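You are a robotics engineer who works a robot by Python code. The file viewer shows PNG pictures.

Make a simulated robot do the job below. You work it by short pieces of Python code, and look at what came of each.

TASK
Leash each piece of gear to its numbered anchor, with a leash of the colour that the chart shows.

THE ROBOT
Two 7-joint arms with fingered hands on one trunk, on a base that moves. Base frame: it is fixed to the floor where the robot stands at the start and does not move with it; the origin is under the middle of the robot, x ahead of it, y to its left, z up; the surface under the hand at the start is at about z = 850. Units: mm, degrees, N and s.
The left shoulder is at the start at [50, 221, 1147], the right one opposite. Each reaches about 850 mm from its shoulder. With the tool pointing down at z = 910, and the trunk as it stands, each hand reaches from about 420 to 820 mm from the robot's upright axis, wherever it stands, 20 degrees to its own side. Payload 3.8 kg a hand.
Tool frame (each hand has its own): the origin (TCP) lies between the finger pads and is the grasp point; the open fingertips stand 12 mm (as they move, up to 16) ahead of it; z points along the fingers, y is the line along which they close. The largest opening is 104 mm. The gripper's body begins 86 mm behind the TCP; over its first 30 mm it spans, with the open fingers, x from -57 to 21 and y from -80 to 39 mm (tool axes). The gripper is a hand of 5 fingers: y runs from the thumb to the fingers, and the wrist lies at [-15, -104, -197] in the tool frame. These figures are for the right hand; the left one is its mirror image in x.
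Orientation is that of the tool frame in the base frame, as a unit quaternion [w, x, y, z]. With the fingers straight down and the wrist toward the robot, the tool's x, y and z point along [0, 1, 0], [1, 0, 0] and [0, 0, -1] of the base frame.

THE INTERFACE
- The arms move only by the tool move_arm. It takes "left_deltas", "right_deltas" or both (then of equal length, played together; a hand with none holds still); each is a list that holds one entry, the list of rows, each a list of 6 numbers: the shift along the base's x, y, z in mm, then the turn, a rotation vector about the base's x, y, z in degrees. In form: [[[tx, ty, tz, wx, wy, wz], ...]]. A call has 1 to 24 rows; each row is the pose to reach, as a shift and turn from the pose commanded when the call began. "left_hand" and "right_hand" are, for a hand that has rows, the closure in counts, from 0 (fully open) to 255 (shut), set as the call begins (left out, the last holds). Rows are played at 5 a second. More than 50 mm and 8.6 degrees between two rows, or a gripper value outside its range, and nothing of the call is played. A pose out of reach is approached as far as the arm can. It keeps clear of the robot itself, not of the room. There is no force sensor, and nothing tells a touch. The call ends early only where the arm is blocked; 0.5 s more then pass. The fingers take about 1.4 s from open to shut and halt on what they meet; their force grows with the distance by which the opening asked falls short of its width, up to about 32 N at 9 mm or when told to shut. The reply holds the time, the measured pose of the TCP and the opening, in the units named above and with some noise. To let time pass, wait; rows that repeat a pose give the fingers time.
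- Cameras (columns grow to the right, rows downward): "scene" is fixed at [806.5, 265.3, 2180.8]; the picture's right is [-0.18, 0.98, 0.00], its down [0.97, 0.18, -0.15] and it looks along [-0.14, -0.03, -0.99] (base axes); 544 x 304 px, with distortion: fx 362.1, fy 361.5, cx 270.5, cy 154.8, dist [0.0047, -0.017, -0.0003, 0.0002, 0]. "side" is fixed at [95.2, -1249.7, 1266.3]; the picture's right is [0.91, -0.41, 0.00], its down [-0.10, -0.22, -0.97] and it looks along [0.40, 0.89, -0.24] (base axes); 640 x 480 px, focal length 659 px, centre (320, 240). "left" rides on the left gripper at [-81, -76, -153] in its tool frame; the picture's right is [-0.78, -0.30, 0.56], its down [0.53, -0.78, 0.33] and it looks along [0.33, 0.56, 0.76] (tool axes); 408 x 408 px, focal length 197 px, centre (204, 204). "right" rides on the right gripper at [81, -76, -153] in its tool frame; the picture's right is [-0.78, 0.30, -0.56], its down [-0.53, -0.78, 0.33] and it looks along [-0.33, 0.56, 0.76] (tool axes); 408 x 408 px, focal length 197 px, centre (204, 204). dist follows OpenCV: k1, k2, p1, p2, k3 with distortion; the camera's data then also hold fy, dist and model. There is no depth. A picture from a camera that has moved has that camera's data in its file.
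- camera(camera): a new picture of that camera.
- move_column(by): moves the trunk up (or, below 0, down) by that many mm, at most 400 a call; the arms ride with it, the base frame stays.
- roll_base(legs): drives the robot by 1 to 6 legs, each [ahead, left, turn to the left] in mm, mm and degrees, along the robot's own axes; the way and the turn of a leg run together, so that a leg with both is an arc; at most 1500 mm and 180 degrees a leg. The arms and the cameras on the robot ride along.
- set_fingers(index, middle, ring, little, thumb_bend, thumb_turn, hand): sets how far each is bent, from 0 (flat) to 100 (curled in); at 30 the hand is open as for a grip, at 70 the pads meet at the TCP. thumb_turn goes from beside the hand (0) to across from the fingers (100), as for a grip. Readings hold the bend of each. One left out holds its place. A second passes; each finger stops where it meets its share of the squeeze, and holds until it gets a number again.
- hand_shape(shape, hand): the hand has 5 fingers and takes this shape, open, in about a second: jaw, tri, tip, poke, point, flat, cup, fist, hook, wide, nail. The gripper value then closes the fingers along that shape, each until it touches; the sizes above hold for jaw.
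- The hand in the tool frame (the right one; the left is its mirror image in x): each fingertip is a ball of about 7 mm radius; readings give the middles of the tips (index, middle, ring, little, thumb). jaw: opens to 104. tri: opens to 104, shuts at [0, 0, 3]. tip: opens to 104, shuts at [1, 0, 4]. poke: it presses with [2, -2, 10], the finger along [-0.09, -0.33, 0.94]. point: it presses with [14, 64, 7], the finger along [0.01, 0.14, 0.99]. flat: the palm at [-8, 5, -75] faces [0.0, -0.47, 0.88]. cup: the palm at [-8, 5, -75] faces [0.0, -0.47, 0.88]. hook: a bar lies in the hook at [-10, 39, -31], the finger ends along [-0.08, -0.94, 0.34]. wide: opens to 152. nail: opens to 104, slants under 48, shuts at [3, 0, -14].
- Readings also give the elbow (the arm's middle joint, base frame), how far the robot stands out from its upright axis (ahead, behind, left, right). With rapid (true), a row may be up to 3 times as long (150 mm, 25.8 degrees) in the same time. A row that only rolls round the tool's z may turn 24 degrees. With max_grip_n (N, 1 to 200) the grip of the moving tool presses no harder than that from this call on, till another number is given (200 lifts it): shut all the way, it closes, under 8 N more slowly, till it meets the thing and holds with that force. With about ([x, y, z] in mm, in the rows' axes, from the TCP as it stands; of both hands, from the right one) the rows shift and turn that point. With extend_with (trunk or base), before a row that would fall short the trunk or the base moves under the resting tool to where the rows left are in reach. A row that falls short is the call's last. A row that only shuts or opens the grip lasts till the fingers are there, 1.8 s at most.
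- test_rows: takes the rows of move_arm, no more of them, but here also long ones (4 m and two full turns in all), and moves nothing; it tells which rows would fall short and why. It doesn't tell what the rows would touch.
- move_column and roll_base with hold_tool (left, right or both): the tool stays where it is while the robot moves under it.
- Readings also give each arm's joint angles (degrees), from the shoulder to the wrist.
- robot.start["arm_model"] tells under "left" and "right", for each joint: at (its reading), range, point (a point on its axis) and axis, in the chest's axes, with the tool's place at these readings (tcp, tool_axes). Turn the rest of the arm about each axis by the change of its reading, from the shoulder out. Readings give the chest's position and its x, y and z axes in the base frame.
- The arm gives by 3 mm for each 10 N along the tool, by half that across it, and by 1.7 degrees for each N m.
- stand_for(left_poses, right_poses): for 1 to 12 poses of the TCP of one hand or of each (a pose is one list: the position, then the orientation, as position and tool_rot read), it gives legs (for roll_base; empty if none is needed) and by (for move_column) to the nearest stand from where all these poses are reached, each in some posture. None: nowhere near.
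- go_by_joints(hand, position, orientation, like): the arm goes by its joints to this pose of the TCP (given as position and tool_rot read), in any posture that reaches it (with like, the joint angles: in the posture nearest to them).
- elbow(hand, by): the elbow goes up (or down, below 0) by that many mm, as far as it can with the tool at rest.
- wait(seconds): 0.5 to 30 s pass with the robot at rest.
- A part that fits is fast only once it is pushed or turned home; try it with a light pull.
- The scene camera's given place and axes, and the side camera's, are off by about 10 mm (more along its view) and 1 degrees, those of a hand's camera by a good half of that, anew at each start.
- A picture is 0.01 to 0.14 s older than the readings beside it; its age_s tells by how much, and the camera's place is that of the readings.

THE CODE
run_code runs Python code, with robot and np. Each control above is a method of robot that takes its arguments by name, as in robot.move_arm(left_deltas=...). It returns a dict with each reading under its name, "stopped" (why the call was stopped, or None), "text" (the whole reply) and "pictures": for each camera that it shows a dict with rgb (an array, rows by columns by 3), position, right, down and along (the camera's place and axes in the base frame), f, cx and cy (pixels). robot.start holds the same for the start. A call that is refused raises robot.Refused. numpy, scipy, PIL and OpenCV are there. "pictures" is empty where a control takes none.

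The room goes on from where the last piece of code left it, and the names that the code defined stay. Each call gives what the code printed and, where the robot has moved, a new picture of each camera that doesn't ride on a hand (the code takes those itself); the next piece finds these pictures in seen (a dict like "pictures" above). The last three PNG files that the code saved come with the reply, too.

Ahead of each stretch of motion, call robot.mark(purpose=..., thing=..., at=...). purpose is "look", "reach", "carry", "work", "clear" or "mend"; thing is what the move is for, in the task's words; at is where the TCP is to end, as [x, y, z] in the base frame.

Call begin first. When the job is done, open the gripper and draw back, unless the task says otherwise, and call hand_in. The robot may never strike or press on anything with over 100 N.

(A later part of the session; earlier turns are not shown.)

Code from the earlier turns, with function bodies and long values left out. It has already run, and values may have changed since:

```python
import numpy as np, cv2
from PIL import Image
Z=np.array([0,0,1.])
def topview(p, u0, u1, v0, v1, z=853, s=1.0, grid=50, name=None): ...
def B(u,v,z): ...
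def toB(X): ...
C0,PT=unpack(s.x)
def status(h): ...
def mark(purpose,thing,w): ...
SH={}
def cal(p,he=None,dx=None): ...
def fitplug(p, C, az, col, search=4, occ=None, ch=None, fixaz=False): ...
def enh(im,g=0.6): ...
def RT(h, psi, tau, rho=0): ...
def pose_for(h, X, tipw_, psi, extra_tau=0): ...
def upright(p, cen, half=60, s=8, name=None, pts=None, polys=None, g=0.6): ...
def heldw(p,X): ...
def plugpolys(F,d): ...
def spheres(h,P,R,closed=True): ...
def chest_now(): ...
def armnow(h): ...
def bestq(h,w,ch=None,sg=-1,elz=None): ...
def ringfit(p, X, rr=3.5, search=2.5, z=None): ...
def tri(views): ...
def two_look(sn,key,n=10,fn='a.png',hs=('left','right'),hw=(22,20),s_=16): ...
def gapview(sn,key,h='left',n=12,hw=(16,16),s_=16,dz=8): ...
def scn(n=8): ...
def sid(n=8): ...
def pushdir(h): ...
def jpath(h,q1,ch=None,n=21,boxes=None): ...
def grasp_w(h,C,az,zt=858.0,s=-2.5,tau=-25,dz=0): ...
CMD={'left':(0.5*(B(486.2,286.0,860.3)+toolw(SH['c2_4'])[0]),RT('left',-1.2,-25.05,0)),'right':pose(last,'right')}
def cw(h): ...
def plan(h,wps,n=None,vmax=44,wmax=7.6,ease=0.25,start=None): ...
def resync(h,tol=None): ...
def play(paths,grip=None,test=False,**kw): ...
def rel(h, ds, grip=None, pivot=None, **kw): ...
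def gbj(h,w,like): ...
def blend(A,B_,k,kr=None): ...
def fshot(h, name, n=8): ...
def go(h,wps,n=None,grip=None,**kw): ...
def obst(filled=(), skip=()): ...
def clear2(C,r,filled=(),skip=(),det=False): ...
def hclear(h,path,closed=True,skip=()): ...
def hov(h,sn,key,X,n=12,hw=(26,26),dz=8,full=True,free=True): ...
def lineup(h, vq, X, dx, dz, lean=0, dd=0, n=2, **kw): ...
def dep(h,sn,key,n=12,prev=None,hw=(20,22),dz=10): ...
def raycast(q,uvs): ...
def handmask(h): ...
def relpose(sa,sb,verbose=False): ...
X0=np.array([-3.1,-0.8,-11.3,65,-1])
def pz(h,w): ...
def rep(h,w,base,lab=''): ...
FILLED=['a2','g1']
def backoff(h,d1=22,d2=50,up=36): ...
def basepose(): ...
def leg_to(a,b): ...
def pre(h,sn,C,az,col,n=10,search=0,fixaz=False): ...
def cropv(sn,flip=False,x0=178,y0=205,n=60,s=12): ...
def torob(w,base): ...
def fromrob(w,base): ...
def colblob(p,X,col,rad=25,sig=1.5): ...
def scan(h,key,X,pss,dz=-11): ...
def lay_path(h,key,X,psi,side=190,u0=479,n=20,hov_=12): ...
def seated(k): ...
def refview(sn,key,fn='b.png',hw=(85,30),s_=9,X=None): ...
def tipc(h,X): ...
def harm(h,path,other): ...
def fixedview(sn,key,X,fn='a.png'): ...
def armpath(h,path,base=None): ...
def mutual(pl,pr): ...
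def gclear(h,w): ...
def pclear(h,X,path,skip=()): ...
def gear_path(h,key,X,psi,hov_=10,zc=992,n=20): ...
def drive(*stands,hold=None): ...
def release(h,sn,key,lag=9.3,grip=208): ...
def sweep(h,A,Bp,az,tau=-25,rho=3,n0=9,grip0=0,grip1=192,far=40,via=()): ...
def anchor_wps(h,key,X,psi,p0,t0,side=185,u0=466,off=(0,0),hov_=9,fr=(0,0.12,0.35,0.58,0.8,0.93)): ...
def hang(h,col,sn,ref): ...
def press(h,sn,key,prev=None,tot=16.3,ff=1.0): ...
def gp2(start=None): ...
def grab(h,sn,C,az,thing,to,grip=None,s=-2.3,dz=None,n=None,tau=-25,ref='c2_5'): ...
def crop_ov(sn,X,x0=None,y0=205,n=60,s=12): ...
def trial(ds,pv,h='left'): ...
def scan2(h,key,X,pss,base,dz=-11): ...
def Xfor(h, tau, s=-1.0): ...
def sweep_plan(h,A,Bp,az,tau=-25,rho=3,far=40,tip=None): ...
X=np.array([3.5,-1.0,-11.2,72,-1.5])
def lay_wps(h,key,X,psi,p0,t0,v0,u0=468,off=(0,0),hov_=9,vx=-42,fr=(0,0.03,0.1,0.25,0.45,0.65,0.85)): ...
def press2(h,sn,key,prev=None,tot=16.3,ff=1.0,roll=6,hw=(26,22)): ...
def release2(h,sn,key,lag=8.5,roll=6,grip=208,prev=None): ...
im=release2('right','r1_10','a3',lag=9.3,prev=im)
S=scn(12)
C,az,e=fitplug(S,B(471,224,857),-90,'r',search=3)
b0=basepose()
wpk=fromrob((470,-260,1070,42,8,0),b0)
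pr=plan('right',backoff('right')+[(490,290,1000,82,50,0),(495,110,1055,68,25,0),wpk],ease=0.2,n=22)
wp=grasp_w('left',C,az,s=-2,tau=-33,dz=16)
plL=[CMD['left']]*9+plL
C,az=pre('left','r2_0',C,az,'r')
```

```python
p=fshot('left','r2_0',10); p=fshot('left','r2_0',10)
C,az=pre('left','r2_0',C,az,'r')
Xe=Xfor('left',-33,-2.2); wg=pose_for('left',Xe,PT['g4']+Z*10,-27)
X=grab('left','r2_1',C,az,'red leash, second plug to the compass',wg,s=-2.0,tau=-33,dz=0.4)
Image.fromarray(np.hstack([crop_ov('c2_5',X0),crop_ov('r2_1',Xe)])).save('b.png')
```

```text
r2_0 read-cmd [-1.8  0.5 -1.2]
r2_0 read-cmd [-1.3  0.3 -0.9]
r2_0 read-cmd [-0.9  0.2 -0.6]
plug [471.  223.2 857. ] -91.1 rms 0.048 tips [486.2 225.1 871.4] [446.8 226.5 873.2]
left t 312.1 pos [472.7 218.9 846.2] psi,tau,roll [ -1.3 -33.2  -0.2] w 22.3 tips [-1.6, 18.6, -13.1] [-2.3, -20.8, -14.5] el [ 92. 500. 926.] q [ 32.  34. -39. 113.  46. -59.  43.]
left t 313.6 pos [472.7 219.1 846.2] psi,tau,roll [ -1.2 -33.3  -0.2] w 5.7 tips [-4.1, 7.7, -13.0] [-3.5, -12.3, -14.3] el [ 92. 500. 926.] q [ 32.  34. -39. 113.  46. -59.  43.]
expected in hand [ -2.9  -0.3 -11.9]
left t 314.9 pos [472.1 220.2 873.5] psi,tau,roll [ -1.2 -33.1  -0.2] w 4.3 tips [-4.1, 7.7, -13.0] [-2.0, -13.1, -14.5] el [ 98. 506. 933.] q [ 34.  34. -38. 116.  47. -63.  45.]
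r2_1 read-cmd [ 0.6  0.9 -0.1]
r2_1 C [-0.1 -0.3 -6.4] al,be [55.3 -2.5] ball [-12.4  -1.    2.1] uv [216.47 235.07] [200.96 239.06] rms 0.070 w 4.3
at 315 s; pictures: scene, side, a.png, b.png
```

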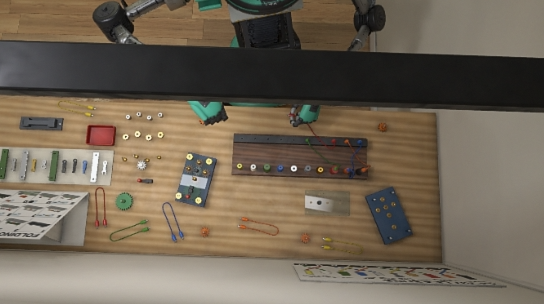

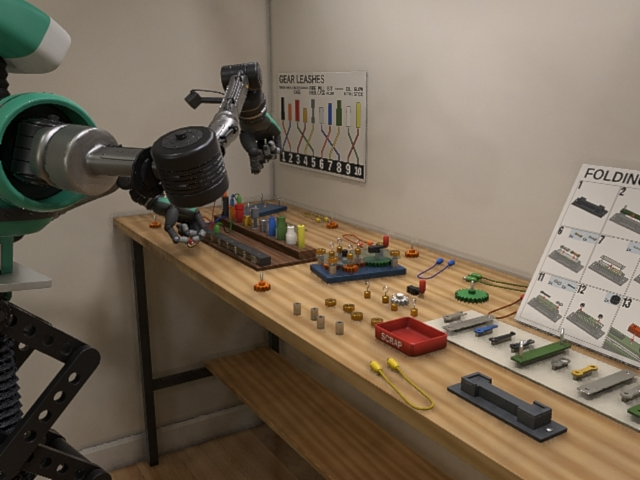

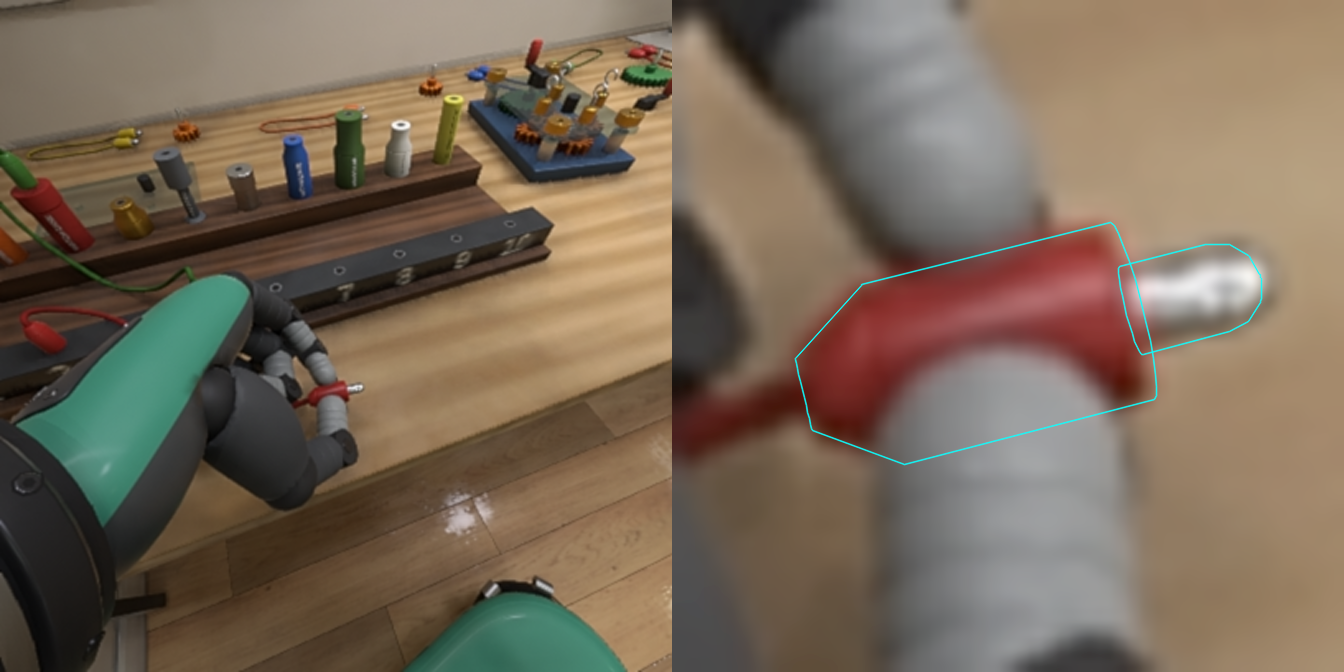

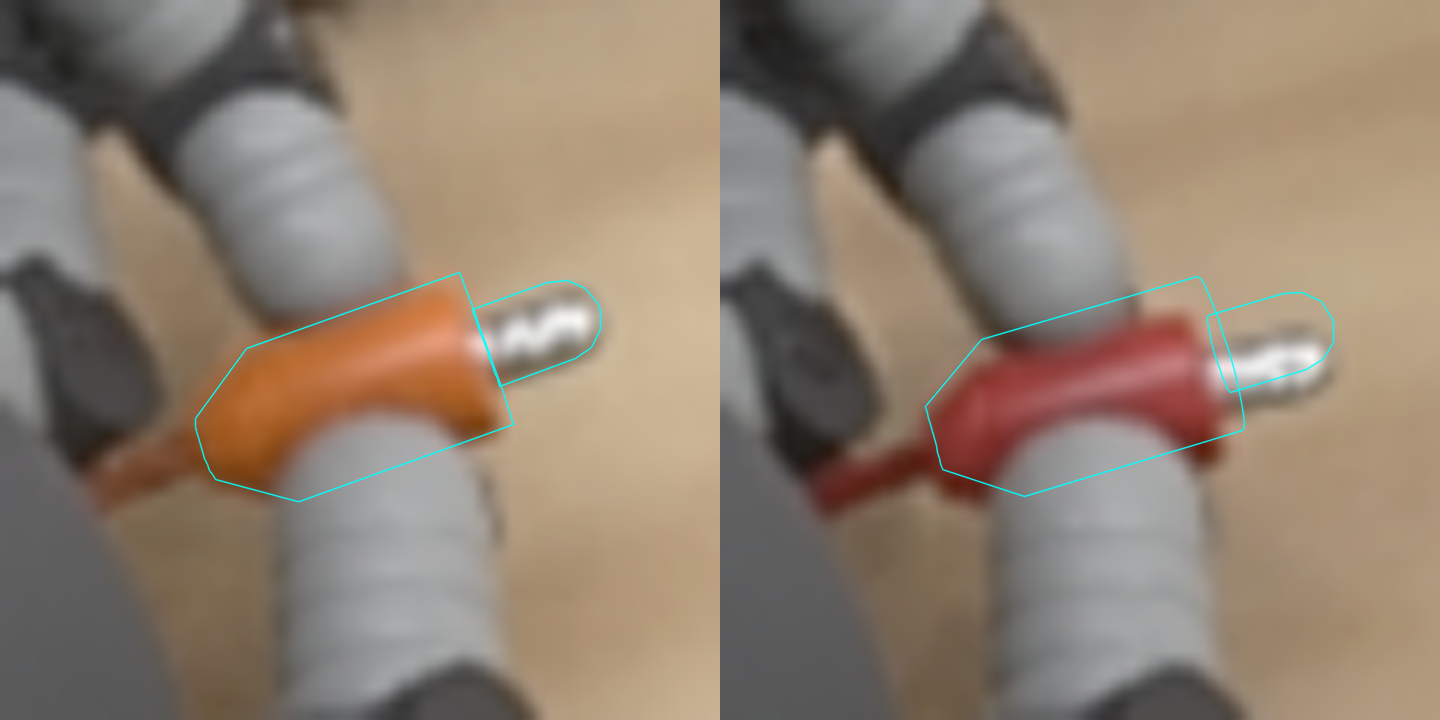

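```python
X=np.array([-2.5,-1.9,-10,57,-2.5])
scan('left','g4',X,(10,5,0,-10,-20,-25,-30,-33,-36),dz=-8.5)
wg=pose_for('left',X,PT['g4']+Z*11,-30)
pl=plan('left',[(482,275,950,-4,-18,0),(560,328,1070,-14,15,0),(640,333,1065,-24,42,0),(wg[0]-4,wg[1]-2,wg[2]+40,-30,wg[4]-2,wg[5]),wg],ease=0.2,n=21); print(len(pl),hclear('left',pl),pclear('left',X,pl)); play({'left':pl},test=True)
print(harm('left',pl,armnow('right')))
```

```text
10 (np.float64(9.0), 2, [673.0, 283.0, 934.0, 9.0], np.float64(29.3)) ([84, -16, -88, 24, 12, -81, 30], 7, [292, 286, 1087]) cam [623. 148. 926.]
5 (np.float64(6.6), 2, [673.0, 283.0, 934.0, 9.0], np.float64(29.5)) ([83, -7, -85, 39, 9, -83, 28], 16, [293, 330, 1077]) cam [608. 153. 926.]
0 (np.float64(4.7), 2, [673.0, 283.0, 934.0, 9.0], np.float64(27.2)) ([82, -2, -84, 49, 7, -83, 27], 21, [289, 358, 1071]) cam [592. 160. 926.]
-10 (np.float64(2.8), 2, [673.0, 283.0, 934.0, 9.0], np.float64(24.7)) ([81, 7, -85, 62, 7, -78, 24], 30, [280, 401, 1065]) cam [564. 176. 926.]
-20 (np.float64(3.2), 2, [673.0, 283.0, 934.0, 9.0], np.float64(25.6)) ([71, 12, -71, 72, -2, -71, 11], 35, [257, 425, 1025]) cam [539. 198. 926.]
-25 (np.float64(4.0), 13, [673.0, 283.0, 934.0, 9.0], np.float64(29.1)) ([71, 15, -72, 76, 0, -67, 9], 38, [250, 440, 1026]) cam [528. 210. 926.]
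-30 (np.float64(3.7), 13, [673.0, 283.0, 934.0, 9.0], np.float64(28.9)) ([70, 19, -72, 79, 2, -63, 7], 42, [243, 455, 1026]) cam [518. 223. 926.]
-33 (np.float64(3.4), 25, [673.0, 283.0, 934.0, 9.0], np.float64(28.7)) ([70, 20, -72, 80, 3, -60, 5], 43, [239, 463, 1026]) cam [512. 231. 926.]
-36 (np.float64(1.0), 25, [673.0, 283.0, 934.0, 9.0], np.float64(28.5)) ([70, 22, -72, 81, 4, -57, 3], 45, [234, 470, 1026]) cam [507. 240. 926.]
21 [ 27.  36.  42.  53.  70.  90. 115. 136. 153. 157. 149. 141. 131. 123. 115.  87.  56.  37.  22.  14.  13.] [30, 38, 56, 82, 91, 99, 113, 130, 144, 150, 149, 141, 128, 116, 105, 77, 52, 39, 22, 12, 10]
21 rows: every row is in reach
[258, 258, 258, 259, 255, 249, 244, 239, 233, 224, 212, 202, 194, 186, 183, 188, 201, 200, 202, 204, 205]
at 315 s; pictures: scene, side
```

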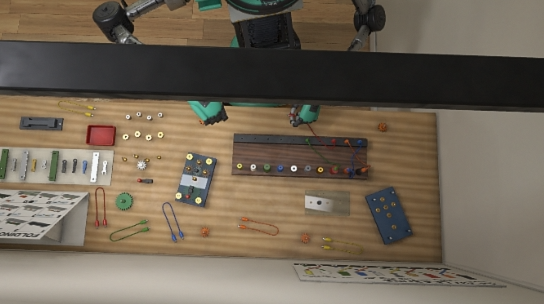

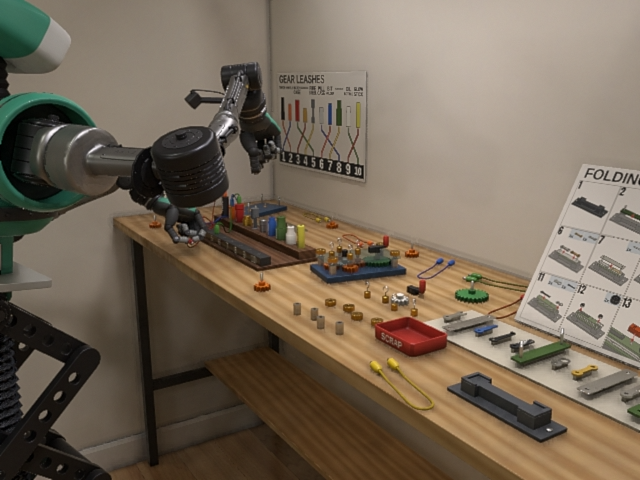

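```python
wg=pose_for('left',X,PT['g4']+Z*11,-26)
pl=plan('left',[(482,275,950,-4,-18,0),(560,328,1070,-13,15,0),(640,333,1065,-22,42,0),(wg[0]-4,wg[1]-2,wg[2]+40,-26,wg[4]-2,wg[5]),wg],ease=0.2,n=21)
mark('carry','red leash, second plug to the compass',wg)
play({'left':pl}); status('left')
vq=hov('left','r2_2','g4',X,dz=14)
S=scn(12); Image.fromarray(enh(topview(S,480,720,200,500,880,3,50),0.8)).save('c.png')
```

```text
left t 320.0 pos [679.8 339.2 931.8] psi,tau,roll [-26.4  57.1  -2.3] w 4.2 tips [-4.1, 7.7, -13.0] [-3.5, -13.3, -15.6] el [ 259.  457. 1055.] q [ 77.  18. -78.  78.   6. -68.  12.]
r2_2 read-cmd [0.2 1.  0.2]
tip-hole [ 0.03  0.34 11.05] w 4.2 [-4.1, 7.7, -13.0] [-3.5, -13.3, -15.6]
at 320 s; pictures: scene, side, a.png, b.png, c.png
```

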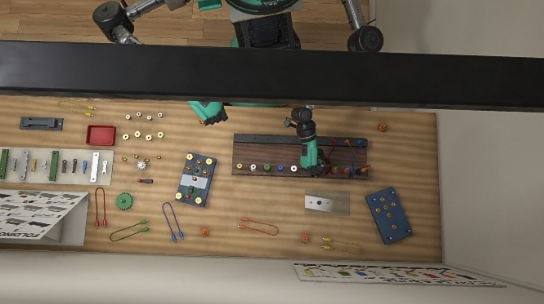

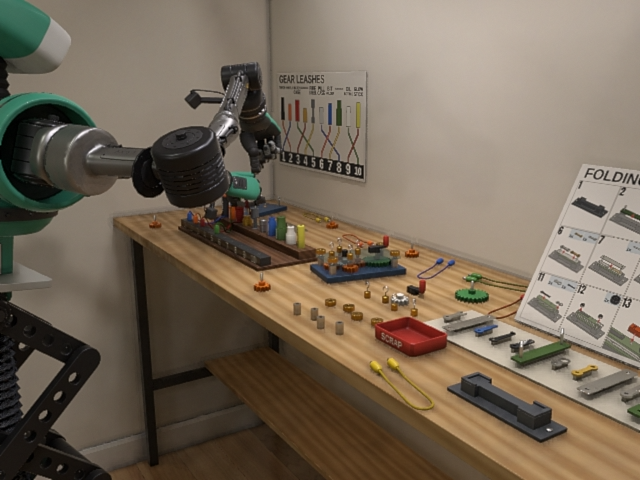

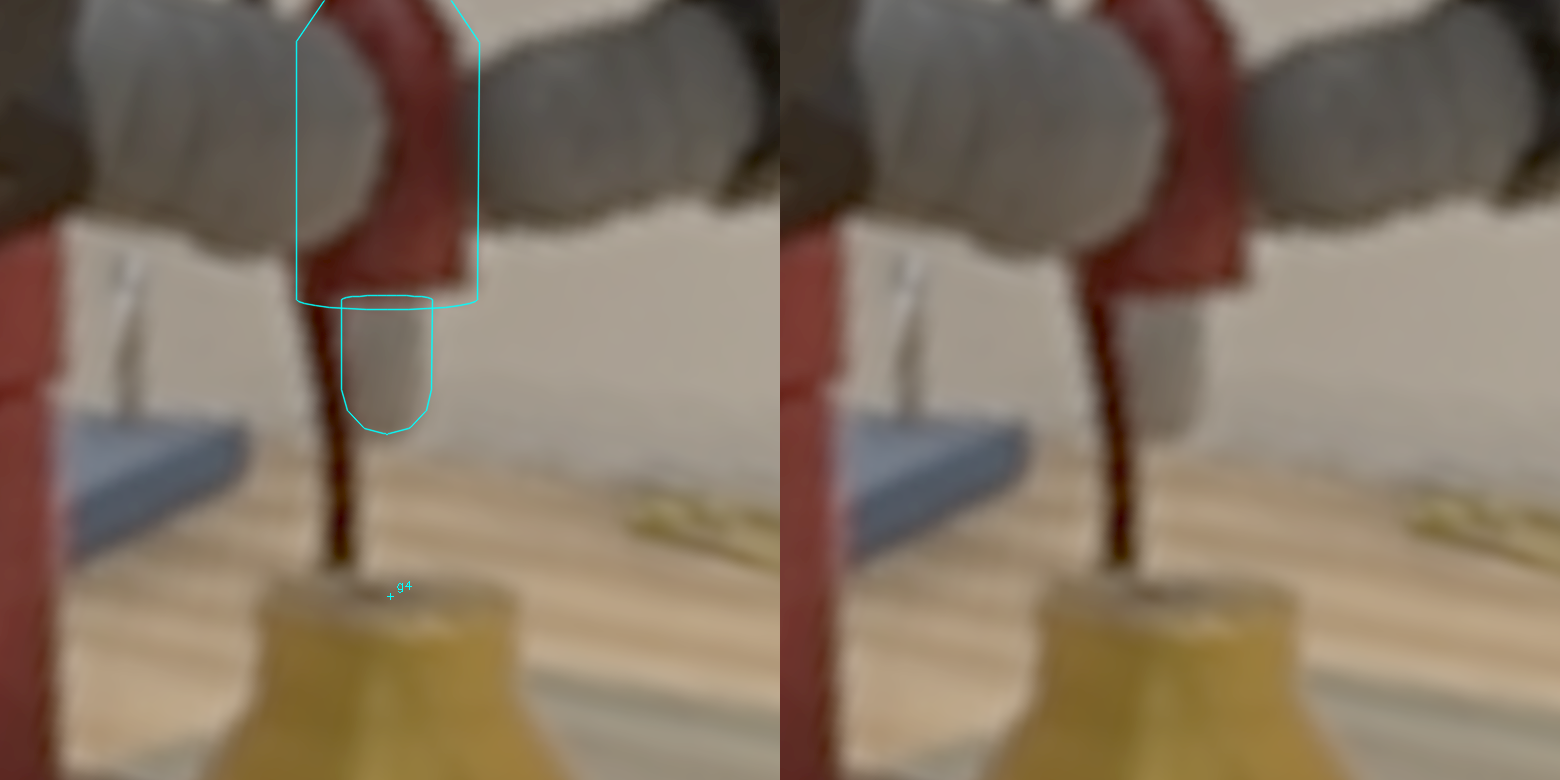

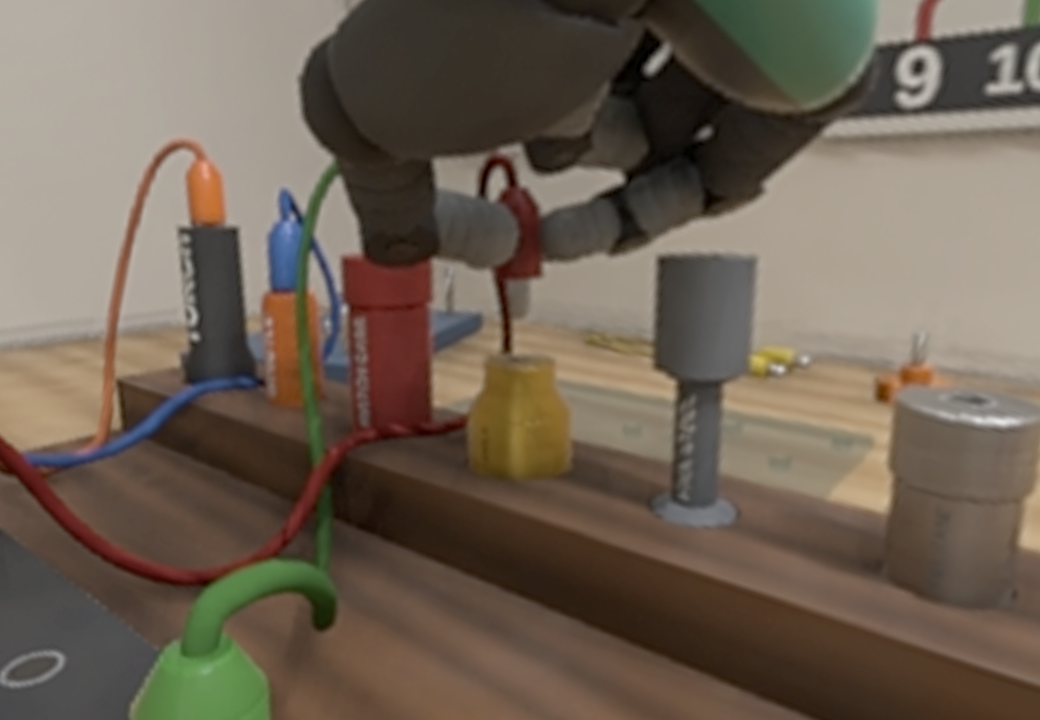

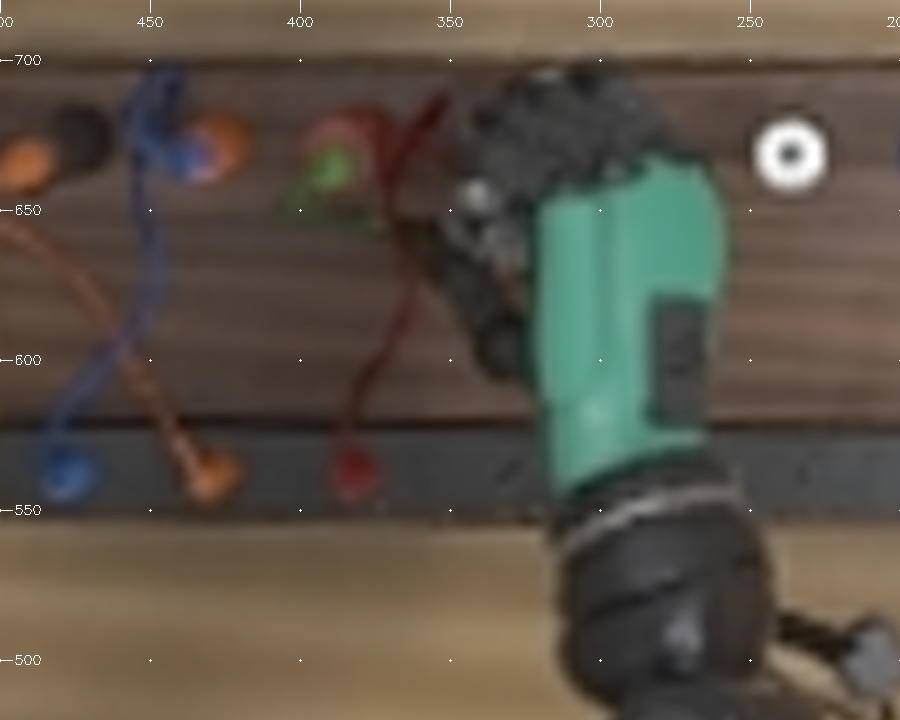

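```python
Image.fromarray(np.hstack([crop_ov('r2_1',X),crop_ov('r2_2',X)])).save('a.png')
q=cal(SH['r2_2']); ims=[]
for k in('g1','g2','g3','g4','g5','g6'):
    pol=[plugpolys(*seated(k))[0]] if k in FILLED else None
    im_,_=upright(q,PT[k],(15,24),9,None,{k:PT[k]},pol,g=0.6); ims.append(im_)
Image.fromarray(np.hstack(ims)).save('b.png')
```

```text
at 320 s; pictures: a.png, b.png
```

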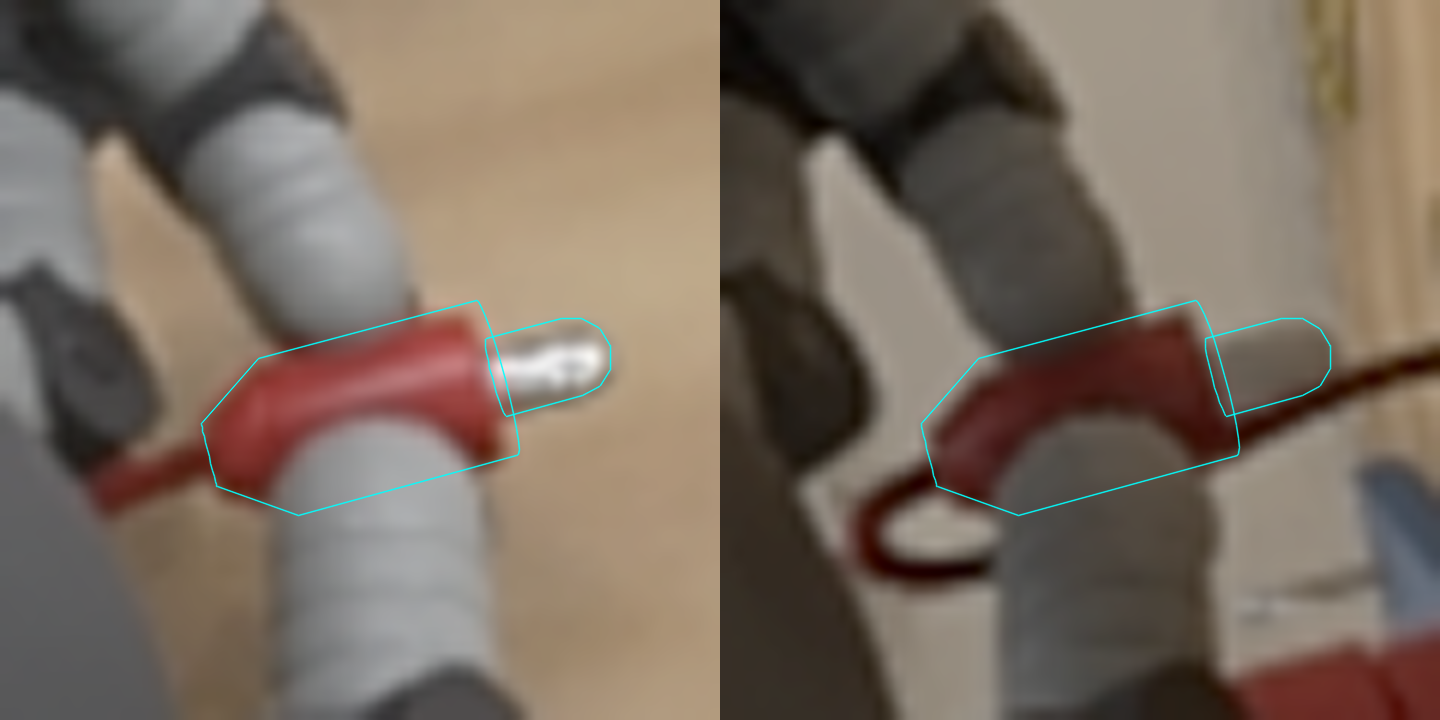

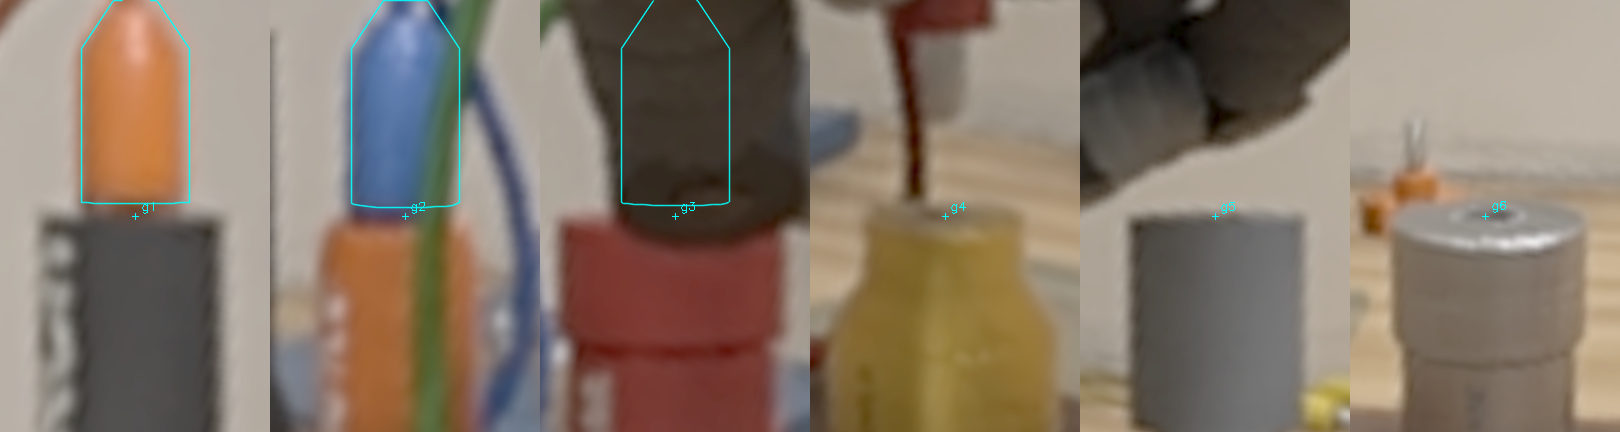

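```python
mark('work','red leash, plug into the compass',pose_for('left',X,PT['g4']-Z*8,-26))
lineup('left',vq,X,0.5,-13.0,0,-0.7,n=3,grip=255,max_grip_n=8)
im=dep('left','r2_3','g4',hw=(26,22)); upright(cal(SH['r2_3']),PT['g4'],(130,90),4,'b.png',g=0.7);
```

```text
r2_3 lag(read-cmd) [ 0.9 -0.4  2.4] w 4.5 [-4.1, 7.7, -13.0] [-3.5, -13.3, -15.6]
at 321 s; pictures: scene, side, a.png, b.png
```

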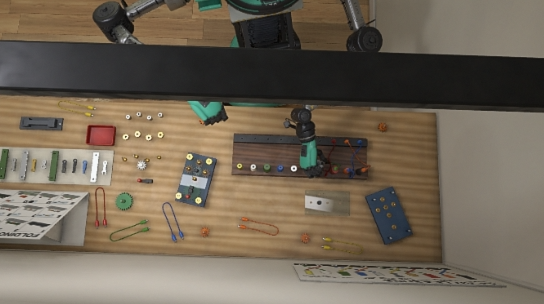

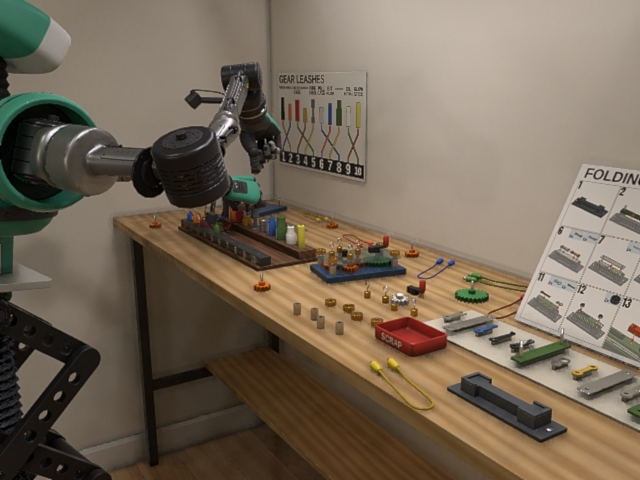

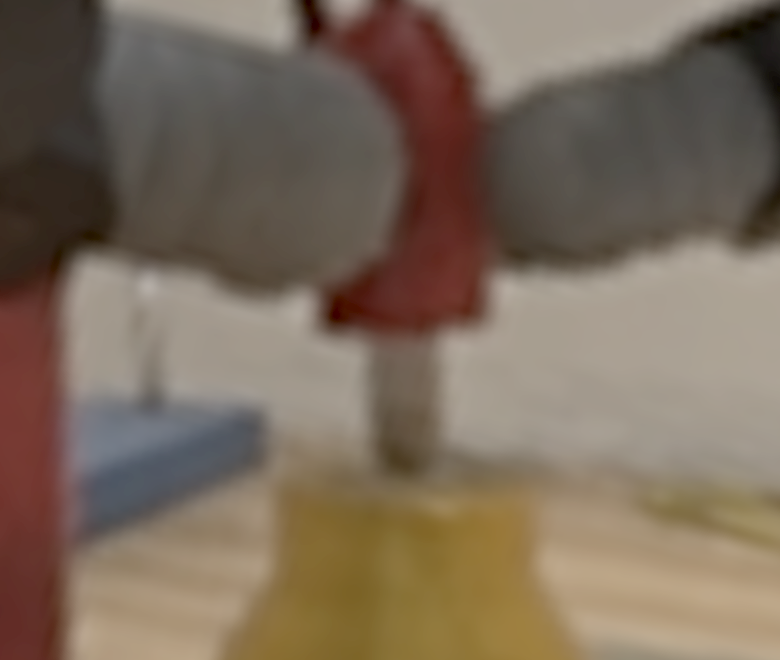

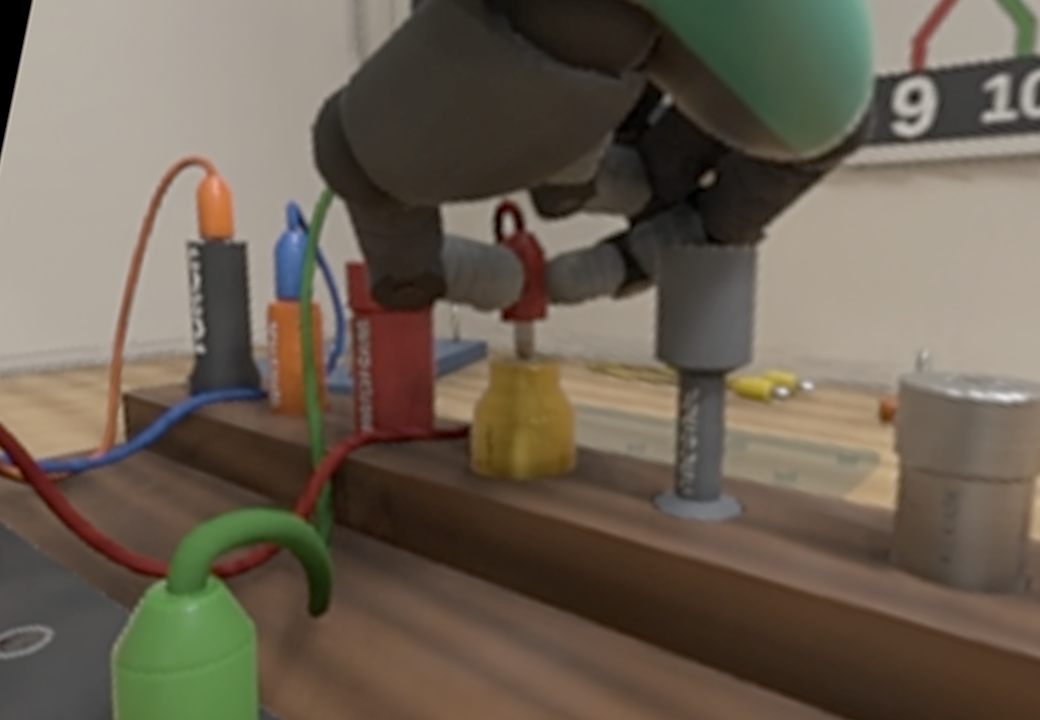

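```python
a_=toB(vq['along']*[1,1,0]); a_/=np.linalg.norm(a_); r_=toB(vq['right'])
rel('left',[tuple(-a_*0.5+[0,0,3.2]),tuple(-a_*2.0+[0,0,3.2]),tuple(-a_*2.0+[0,0,1.2]),tuple(-a_*2.0+[0,0,-0.2])])
im=dep('left','r2_4','g4',hw=(26,22),prev=im)
```

```text
r2_4 lag(read-cmd) [2.3 0.6 2.4] w 4.5 [-4.1, 7.7, -13.0] [-1.9, -13.2, -15.0]
at 322 s; pictures: scene, side, a.png
```

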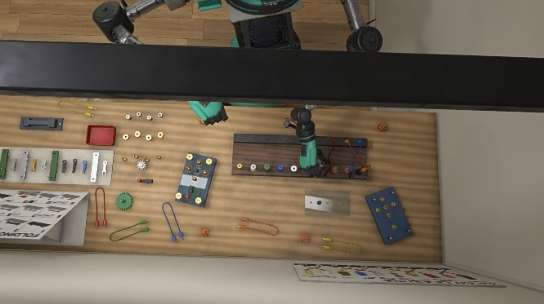

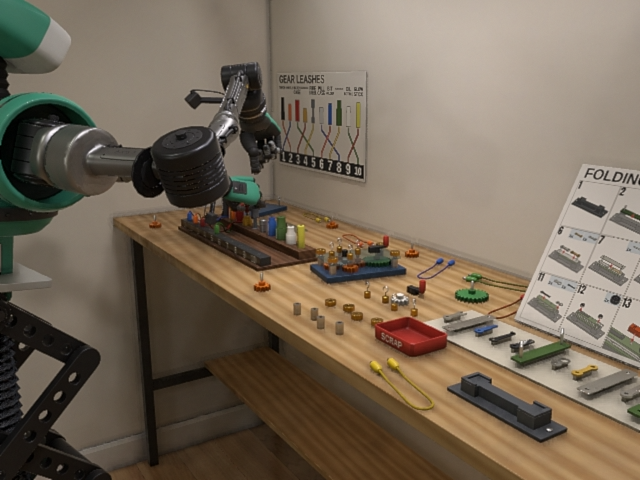

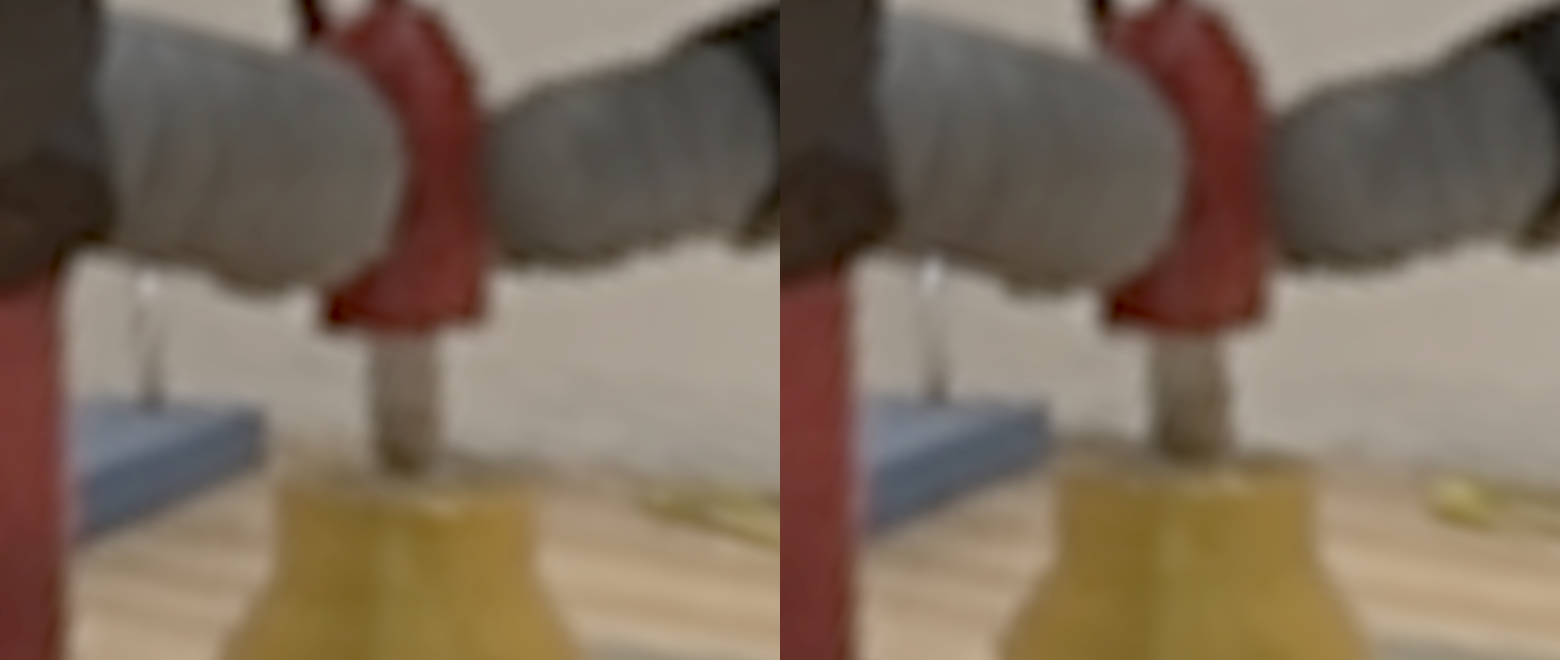

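```python
def press2(h,sn,key,prev=None,tot=16.3,ff=1.0,roll=6,hw=(26,22),add=(0,0)):
    d=pushdir(h); P,R=CMD[h]; zh=toB(R[:,2])*[1,1,0]; zh/=np.linalg.norm(zh); sg=1 if h=='right' else -1
    pv=PT[key].copy(); pv[:2]=(P+R@X[:3])[:2]; pv[2]+=4; ad=np.r_[add[0],add[1],0]
    rel(h,[tuple(d*[f*ff,f*ff,z*tot/16.5]+ad*min(1,z/2))+tuple(zh*sg*roll*r_) for z,f,r_ in zip((0.5,2,4.5,7.5,10.5,13.5,16.5),(0.5,2,3.5,5,6,6.5,7),(0,0.1,0.3,0.5,0.7,0.85,1))],pivot=pv,grip=255,max_grip_n=200)
    im=dep(h,sn,key,prev=prev,hw=hw); print('camera below top %.1f'%(PT[key][2]-cal(SH[sn])['position'][2]),'roll',round(cw(h)[5],1)); return im
im=press2('left','r2_5','g4',prev=im,tot=15,add=(0.8,0),ff=0.8)
upright(cal(SH['r2_5']),PT['g4'],(130,90),4,'b.png',g=0.7);
```

```text
r2_5 lag(read-cmd) [-0.2 -1.6  7.4] w 1.8 [-3.2, 7.3, -12.1] [-1.1, -11.7, -14.7]
camera below top -10.2 roll -8.4
at 324 s; pictures: scene, side, a.png, b.png
```

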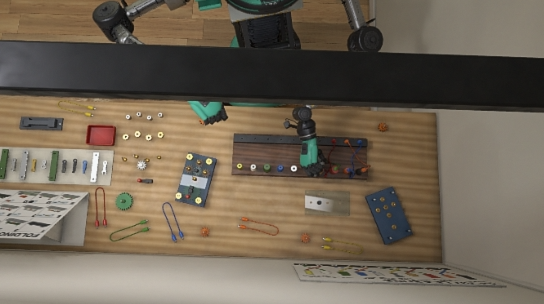

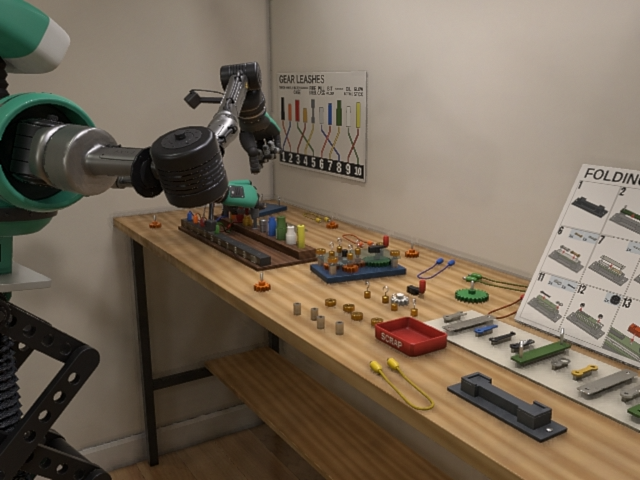

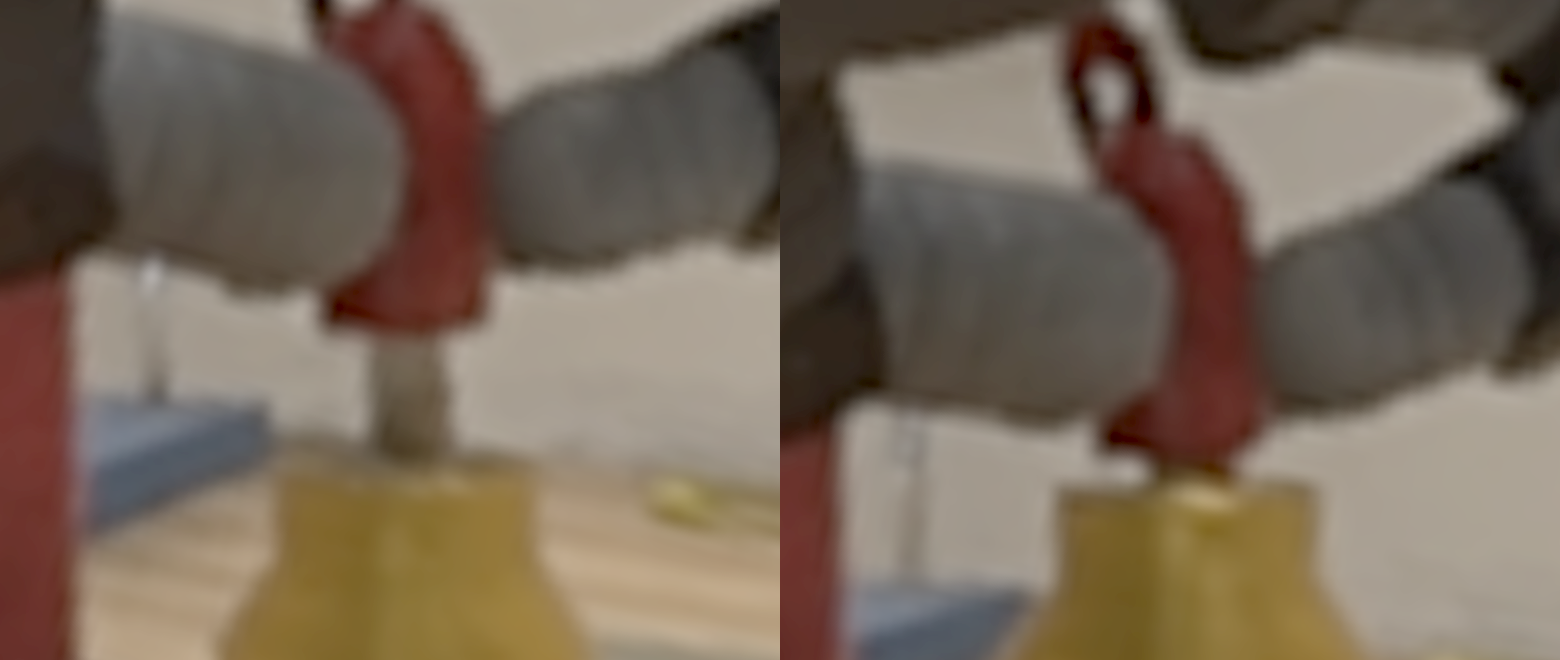

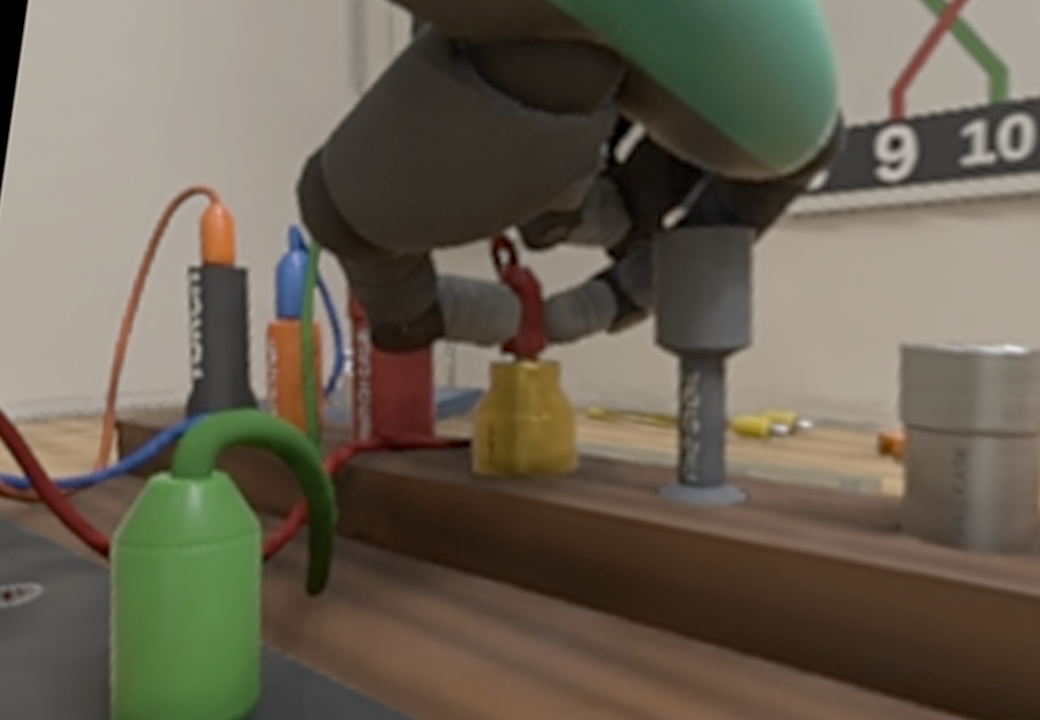

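```python
P,R=CMD['left']; zh=toB(R[:,2])*[1,1,0]; zh/=np.linalg.norm(zh); yh=np.array([zh[1],-zh[0],0])
rel('left',[tuple(yh*0.3+[0,0,-0.3])+tuple(zh*2.5),tuple(yh*0.5-zh*0.3+[0,0,-0.8])+tuple(zh*4.5)],pivot=PT['g4']+Z*(-7))
im=dep('left','r2_6','g4',hw=(26,22),prev=im)
```

```text
r2_6 lag(read-cmd) [ 0.7 -0.8  7.8] w 1.8 [-3.2, 7.3, -12.1] [-1.1, -11.7, -14.7]
at 325 s; pictures: scene, side, a.png
```

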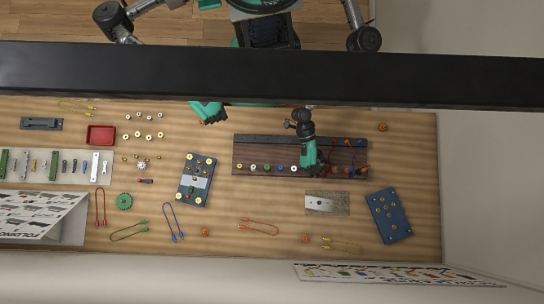

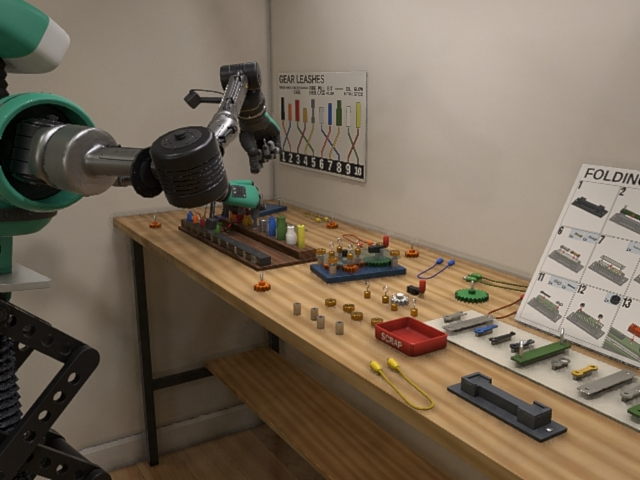

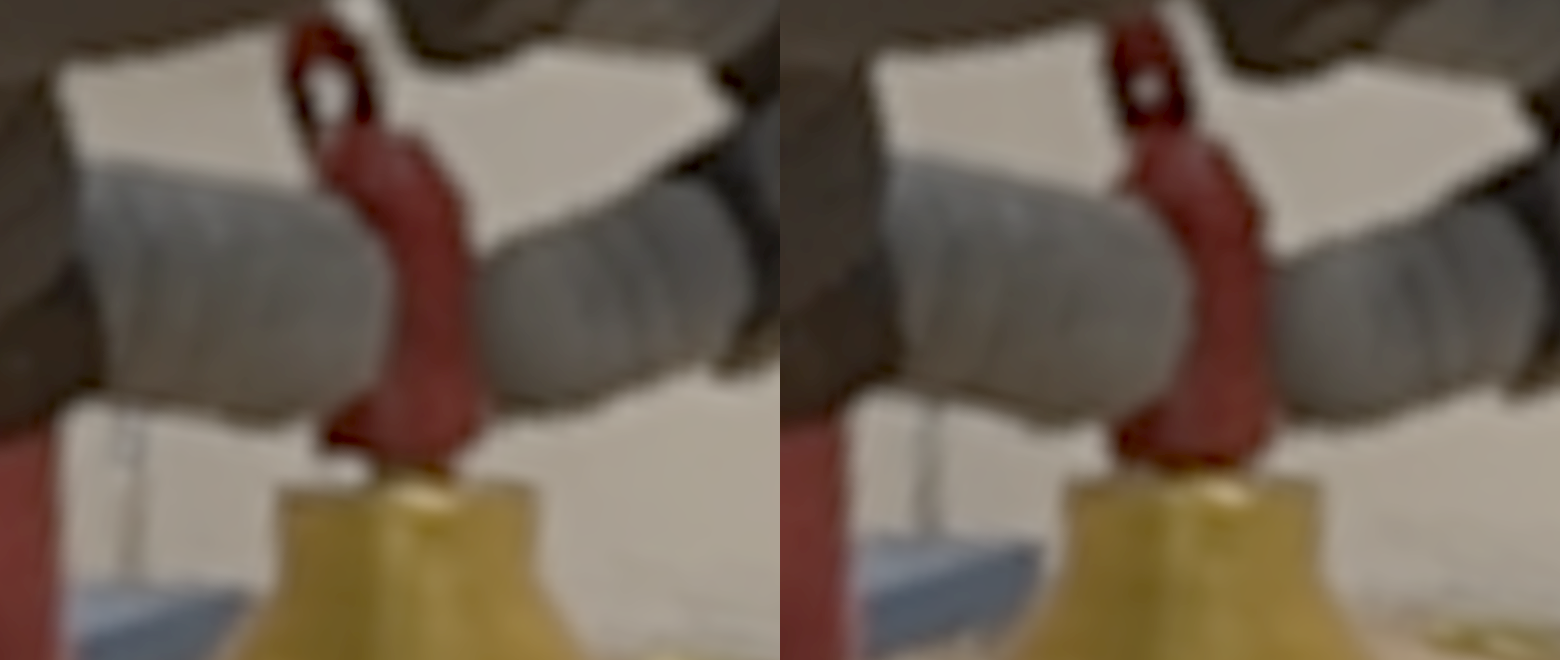

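```python
mark('clear','red leash, plug in the compass',(660,300,990))
im=release2('left','r2_7','g4',lag=10.3,roll=0,grip=214,prev=im); status('left')
c0=cw('left'); 
for d1,up1 in((14,14),(10,18),(20,10)):
    P,R=CMD['left']; zh=toB(R[:,2])*[1,1,0]; zh/=np.linalg.norm(zh); p0=np.array(c0[:3])
    pl=plan('left',[tuple(p0-zh*d1+[0,0,up1])+c0[3:],tuple(p0-zh*35+[0,0,65])+(c0[3],c0[4]-5,0)],n=8); print(d1,up1,hclear('left',pl,skip=('g4',)))
```

```text
r2_7 lag(read-cmd) [ 0.3 -0.4  0.8] w 17.1 [-2.6, 15.4, -12.7] [-1.9, -16.5, -15.3]
left t 327.1 pos [678.8 336.1 914.5] psi,tau,roll [-26.3  57.5  -3.9] w 17.1 tips [-2.6, 15.4, -12.7] [-1.9, -16.5, -15.3] el [ 252.  451. 1041.] q [ 75.  18. -78.  77.   2. -66.  15.]
14 14 [ 5.  3.  3. 10. 19. 31. 41. 43.]
10 18 [ 6.  6.  8. 15. 23. 33. 41. 43.]
20 10 [ 5.  0. -5.  5. 16. 30. 41. 43.]
at 327 s; pictures: scene, side, a.png
```

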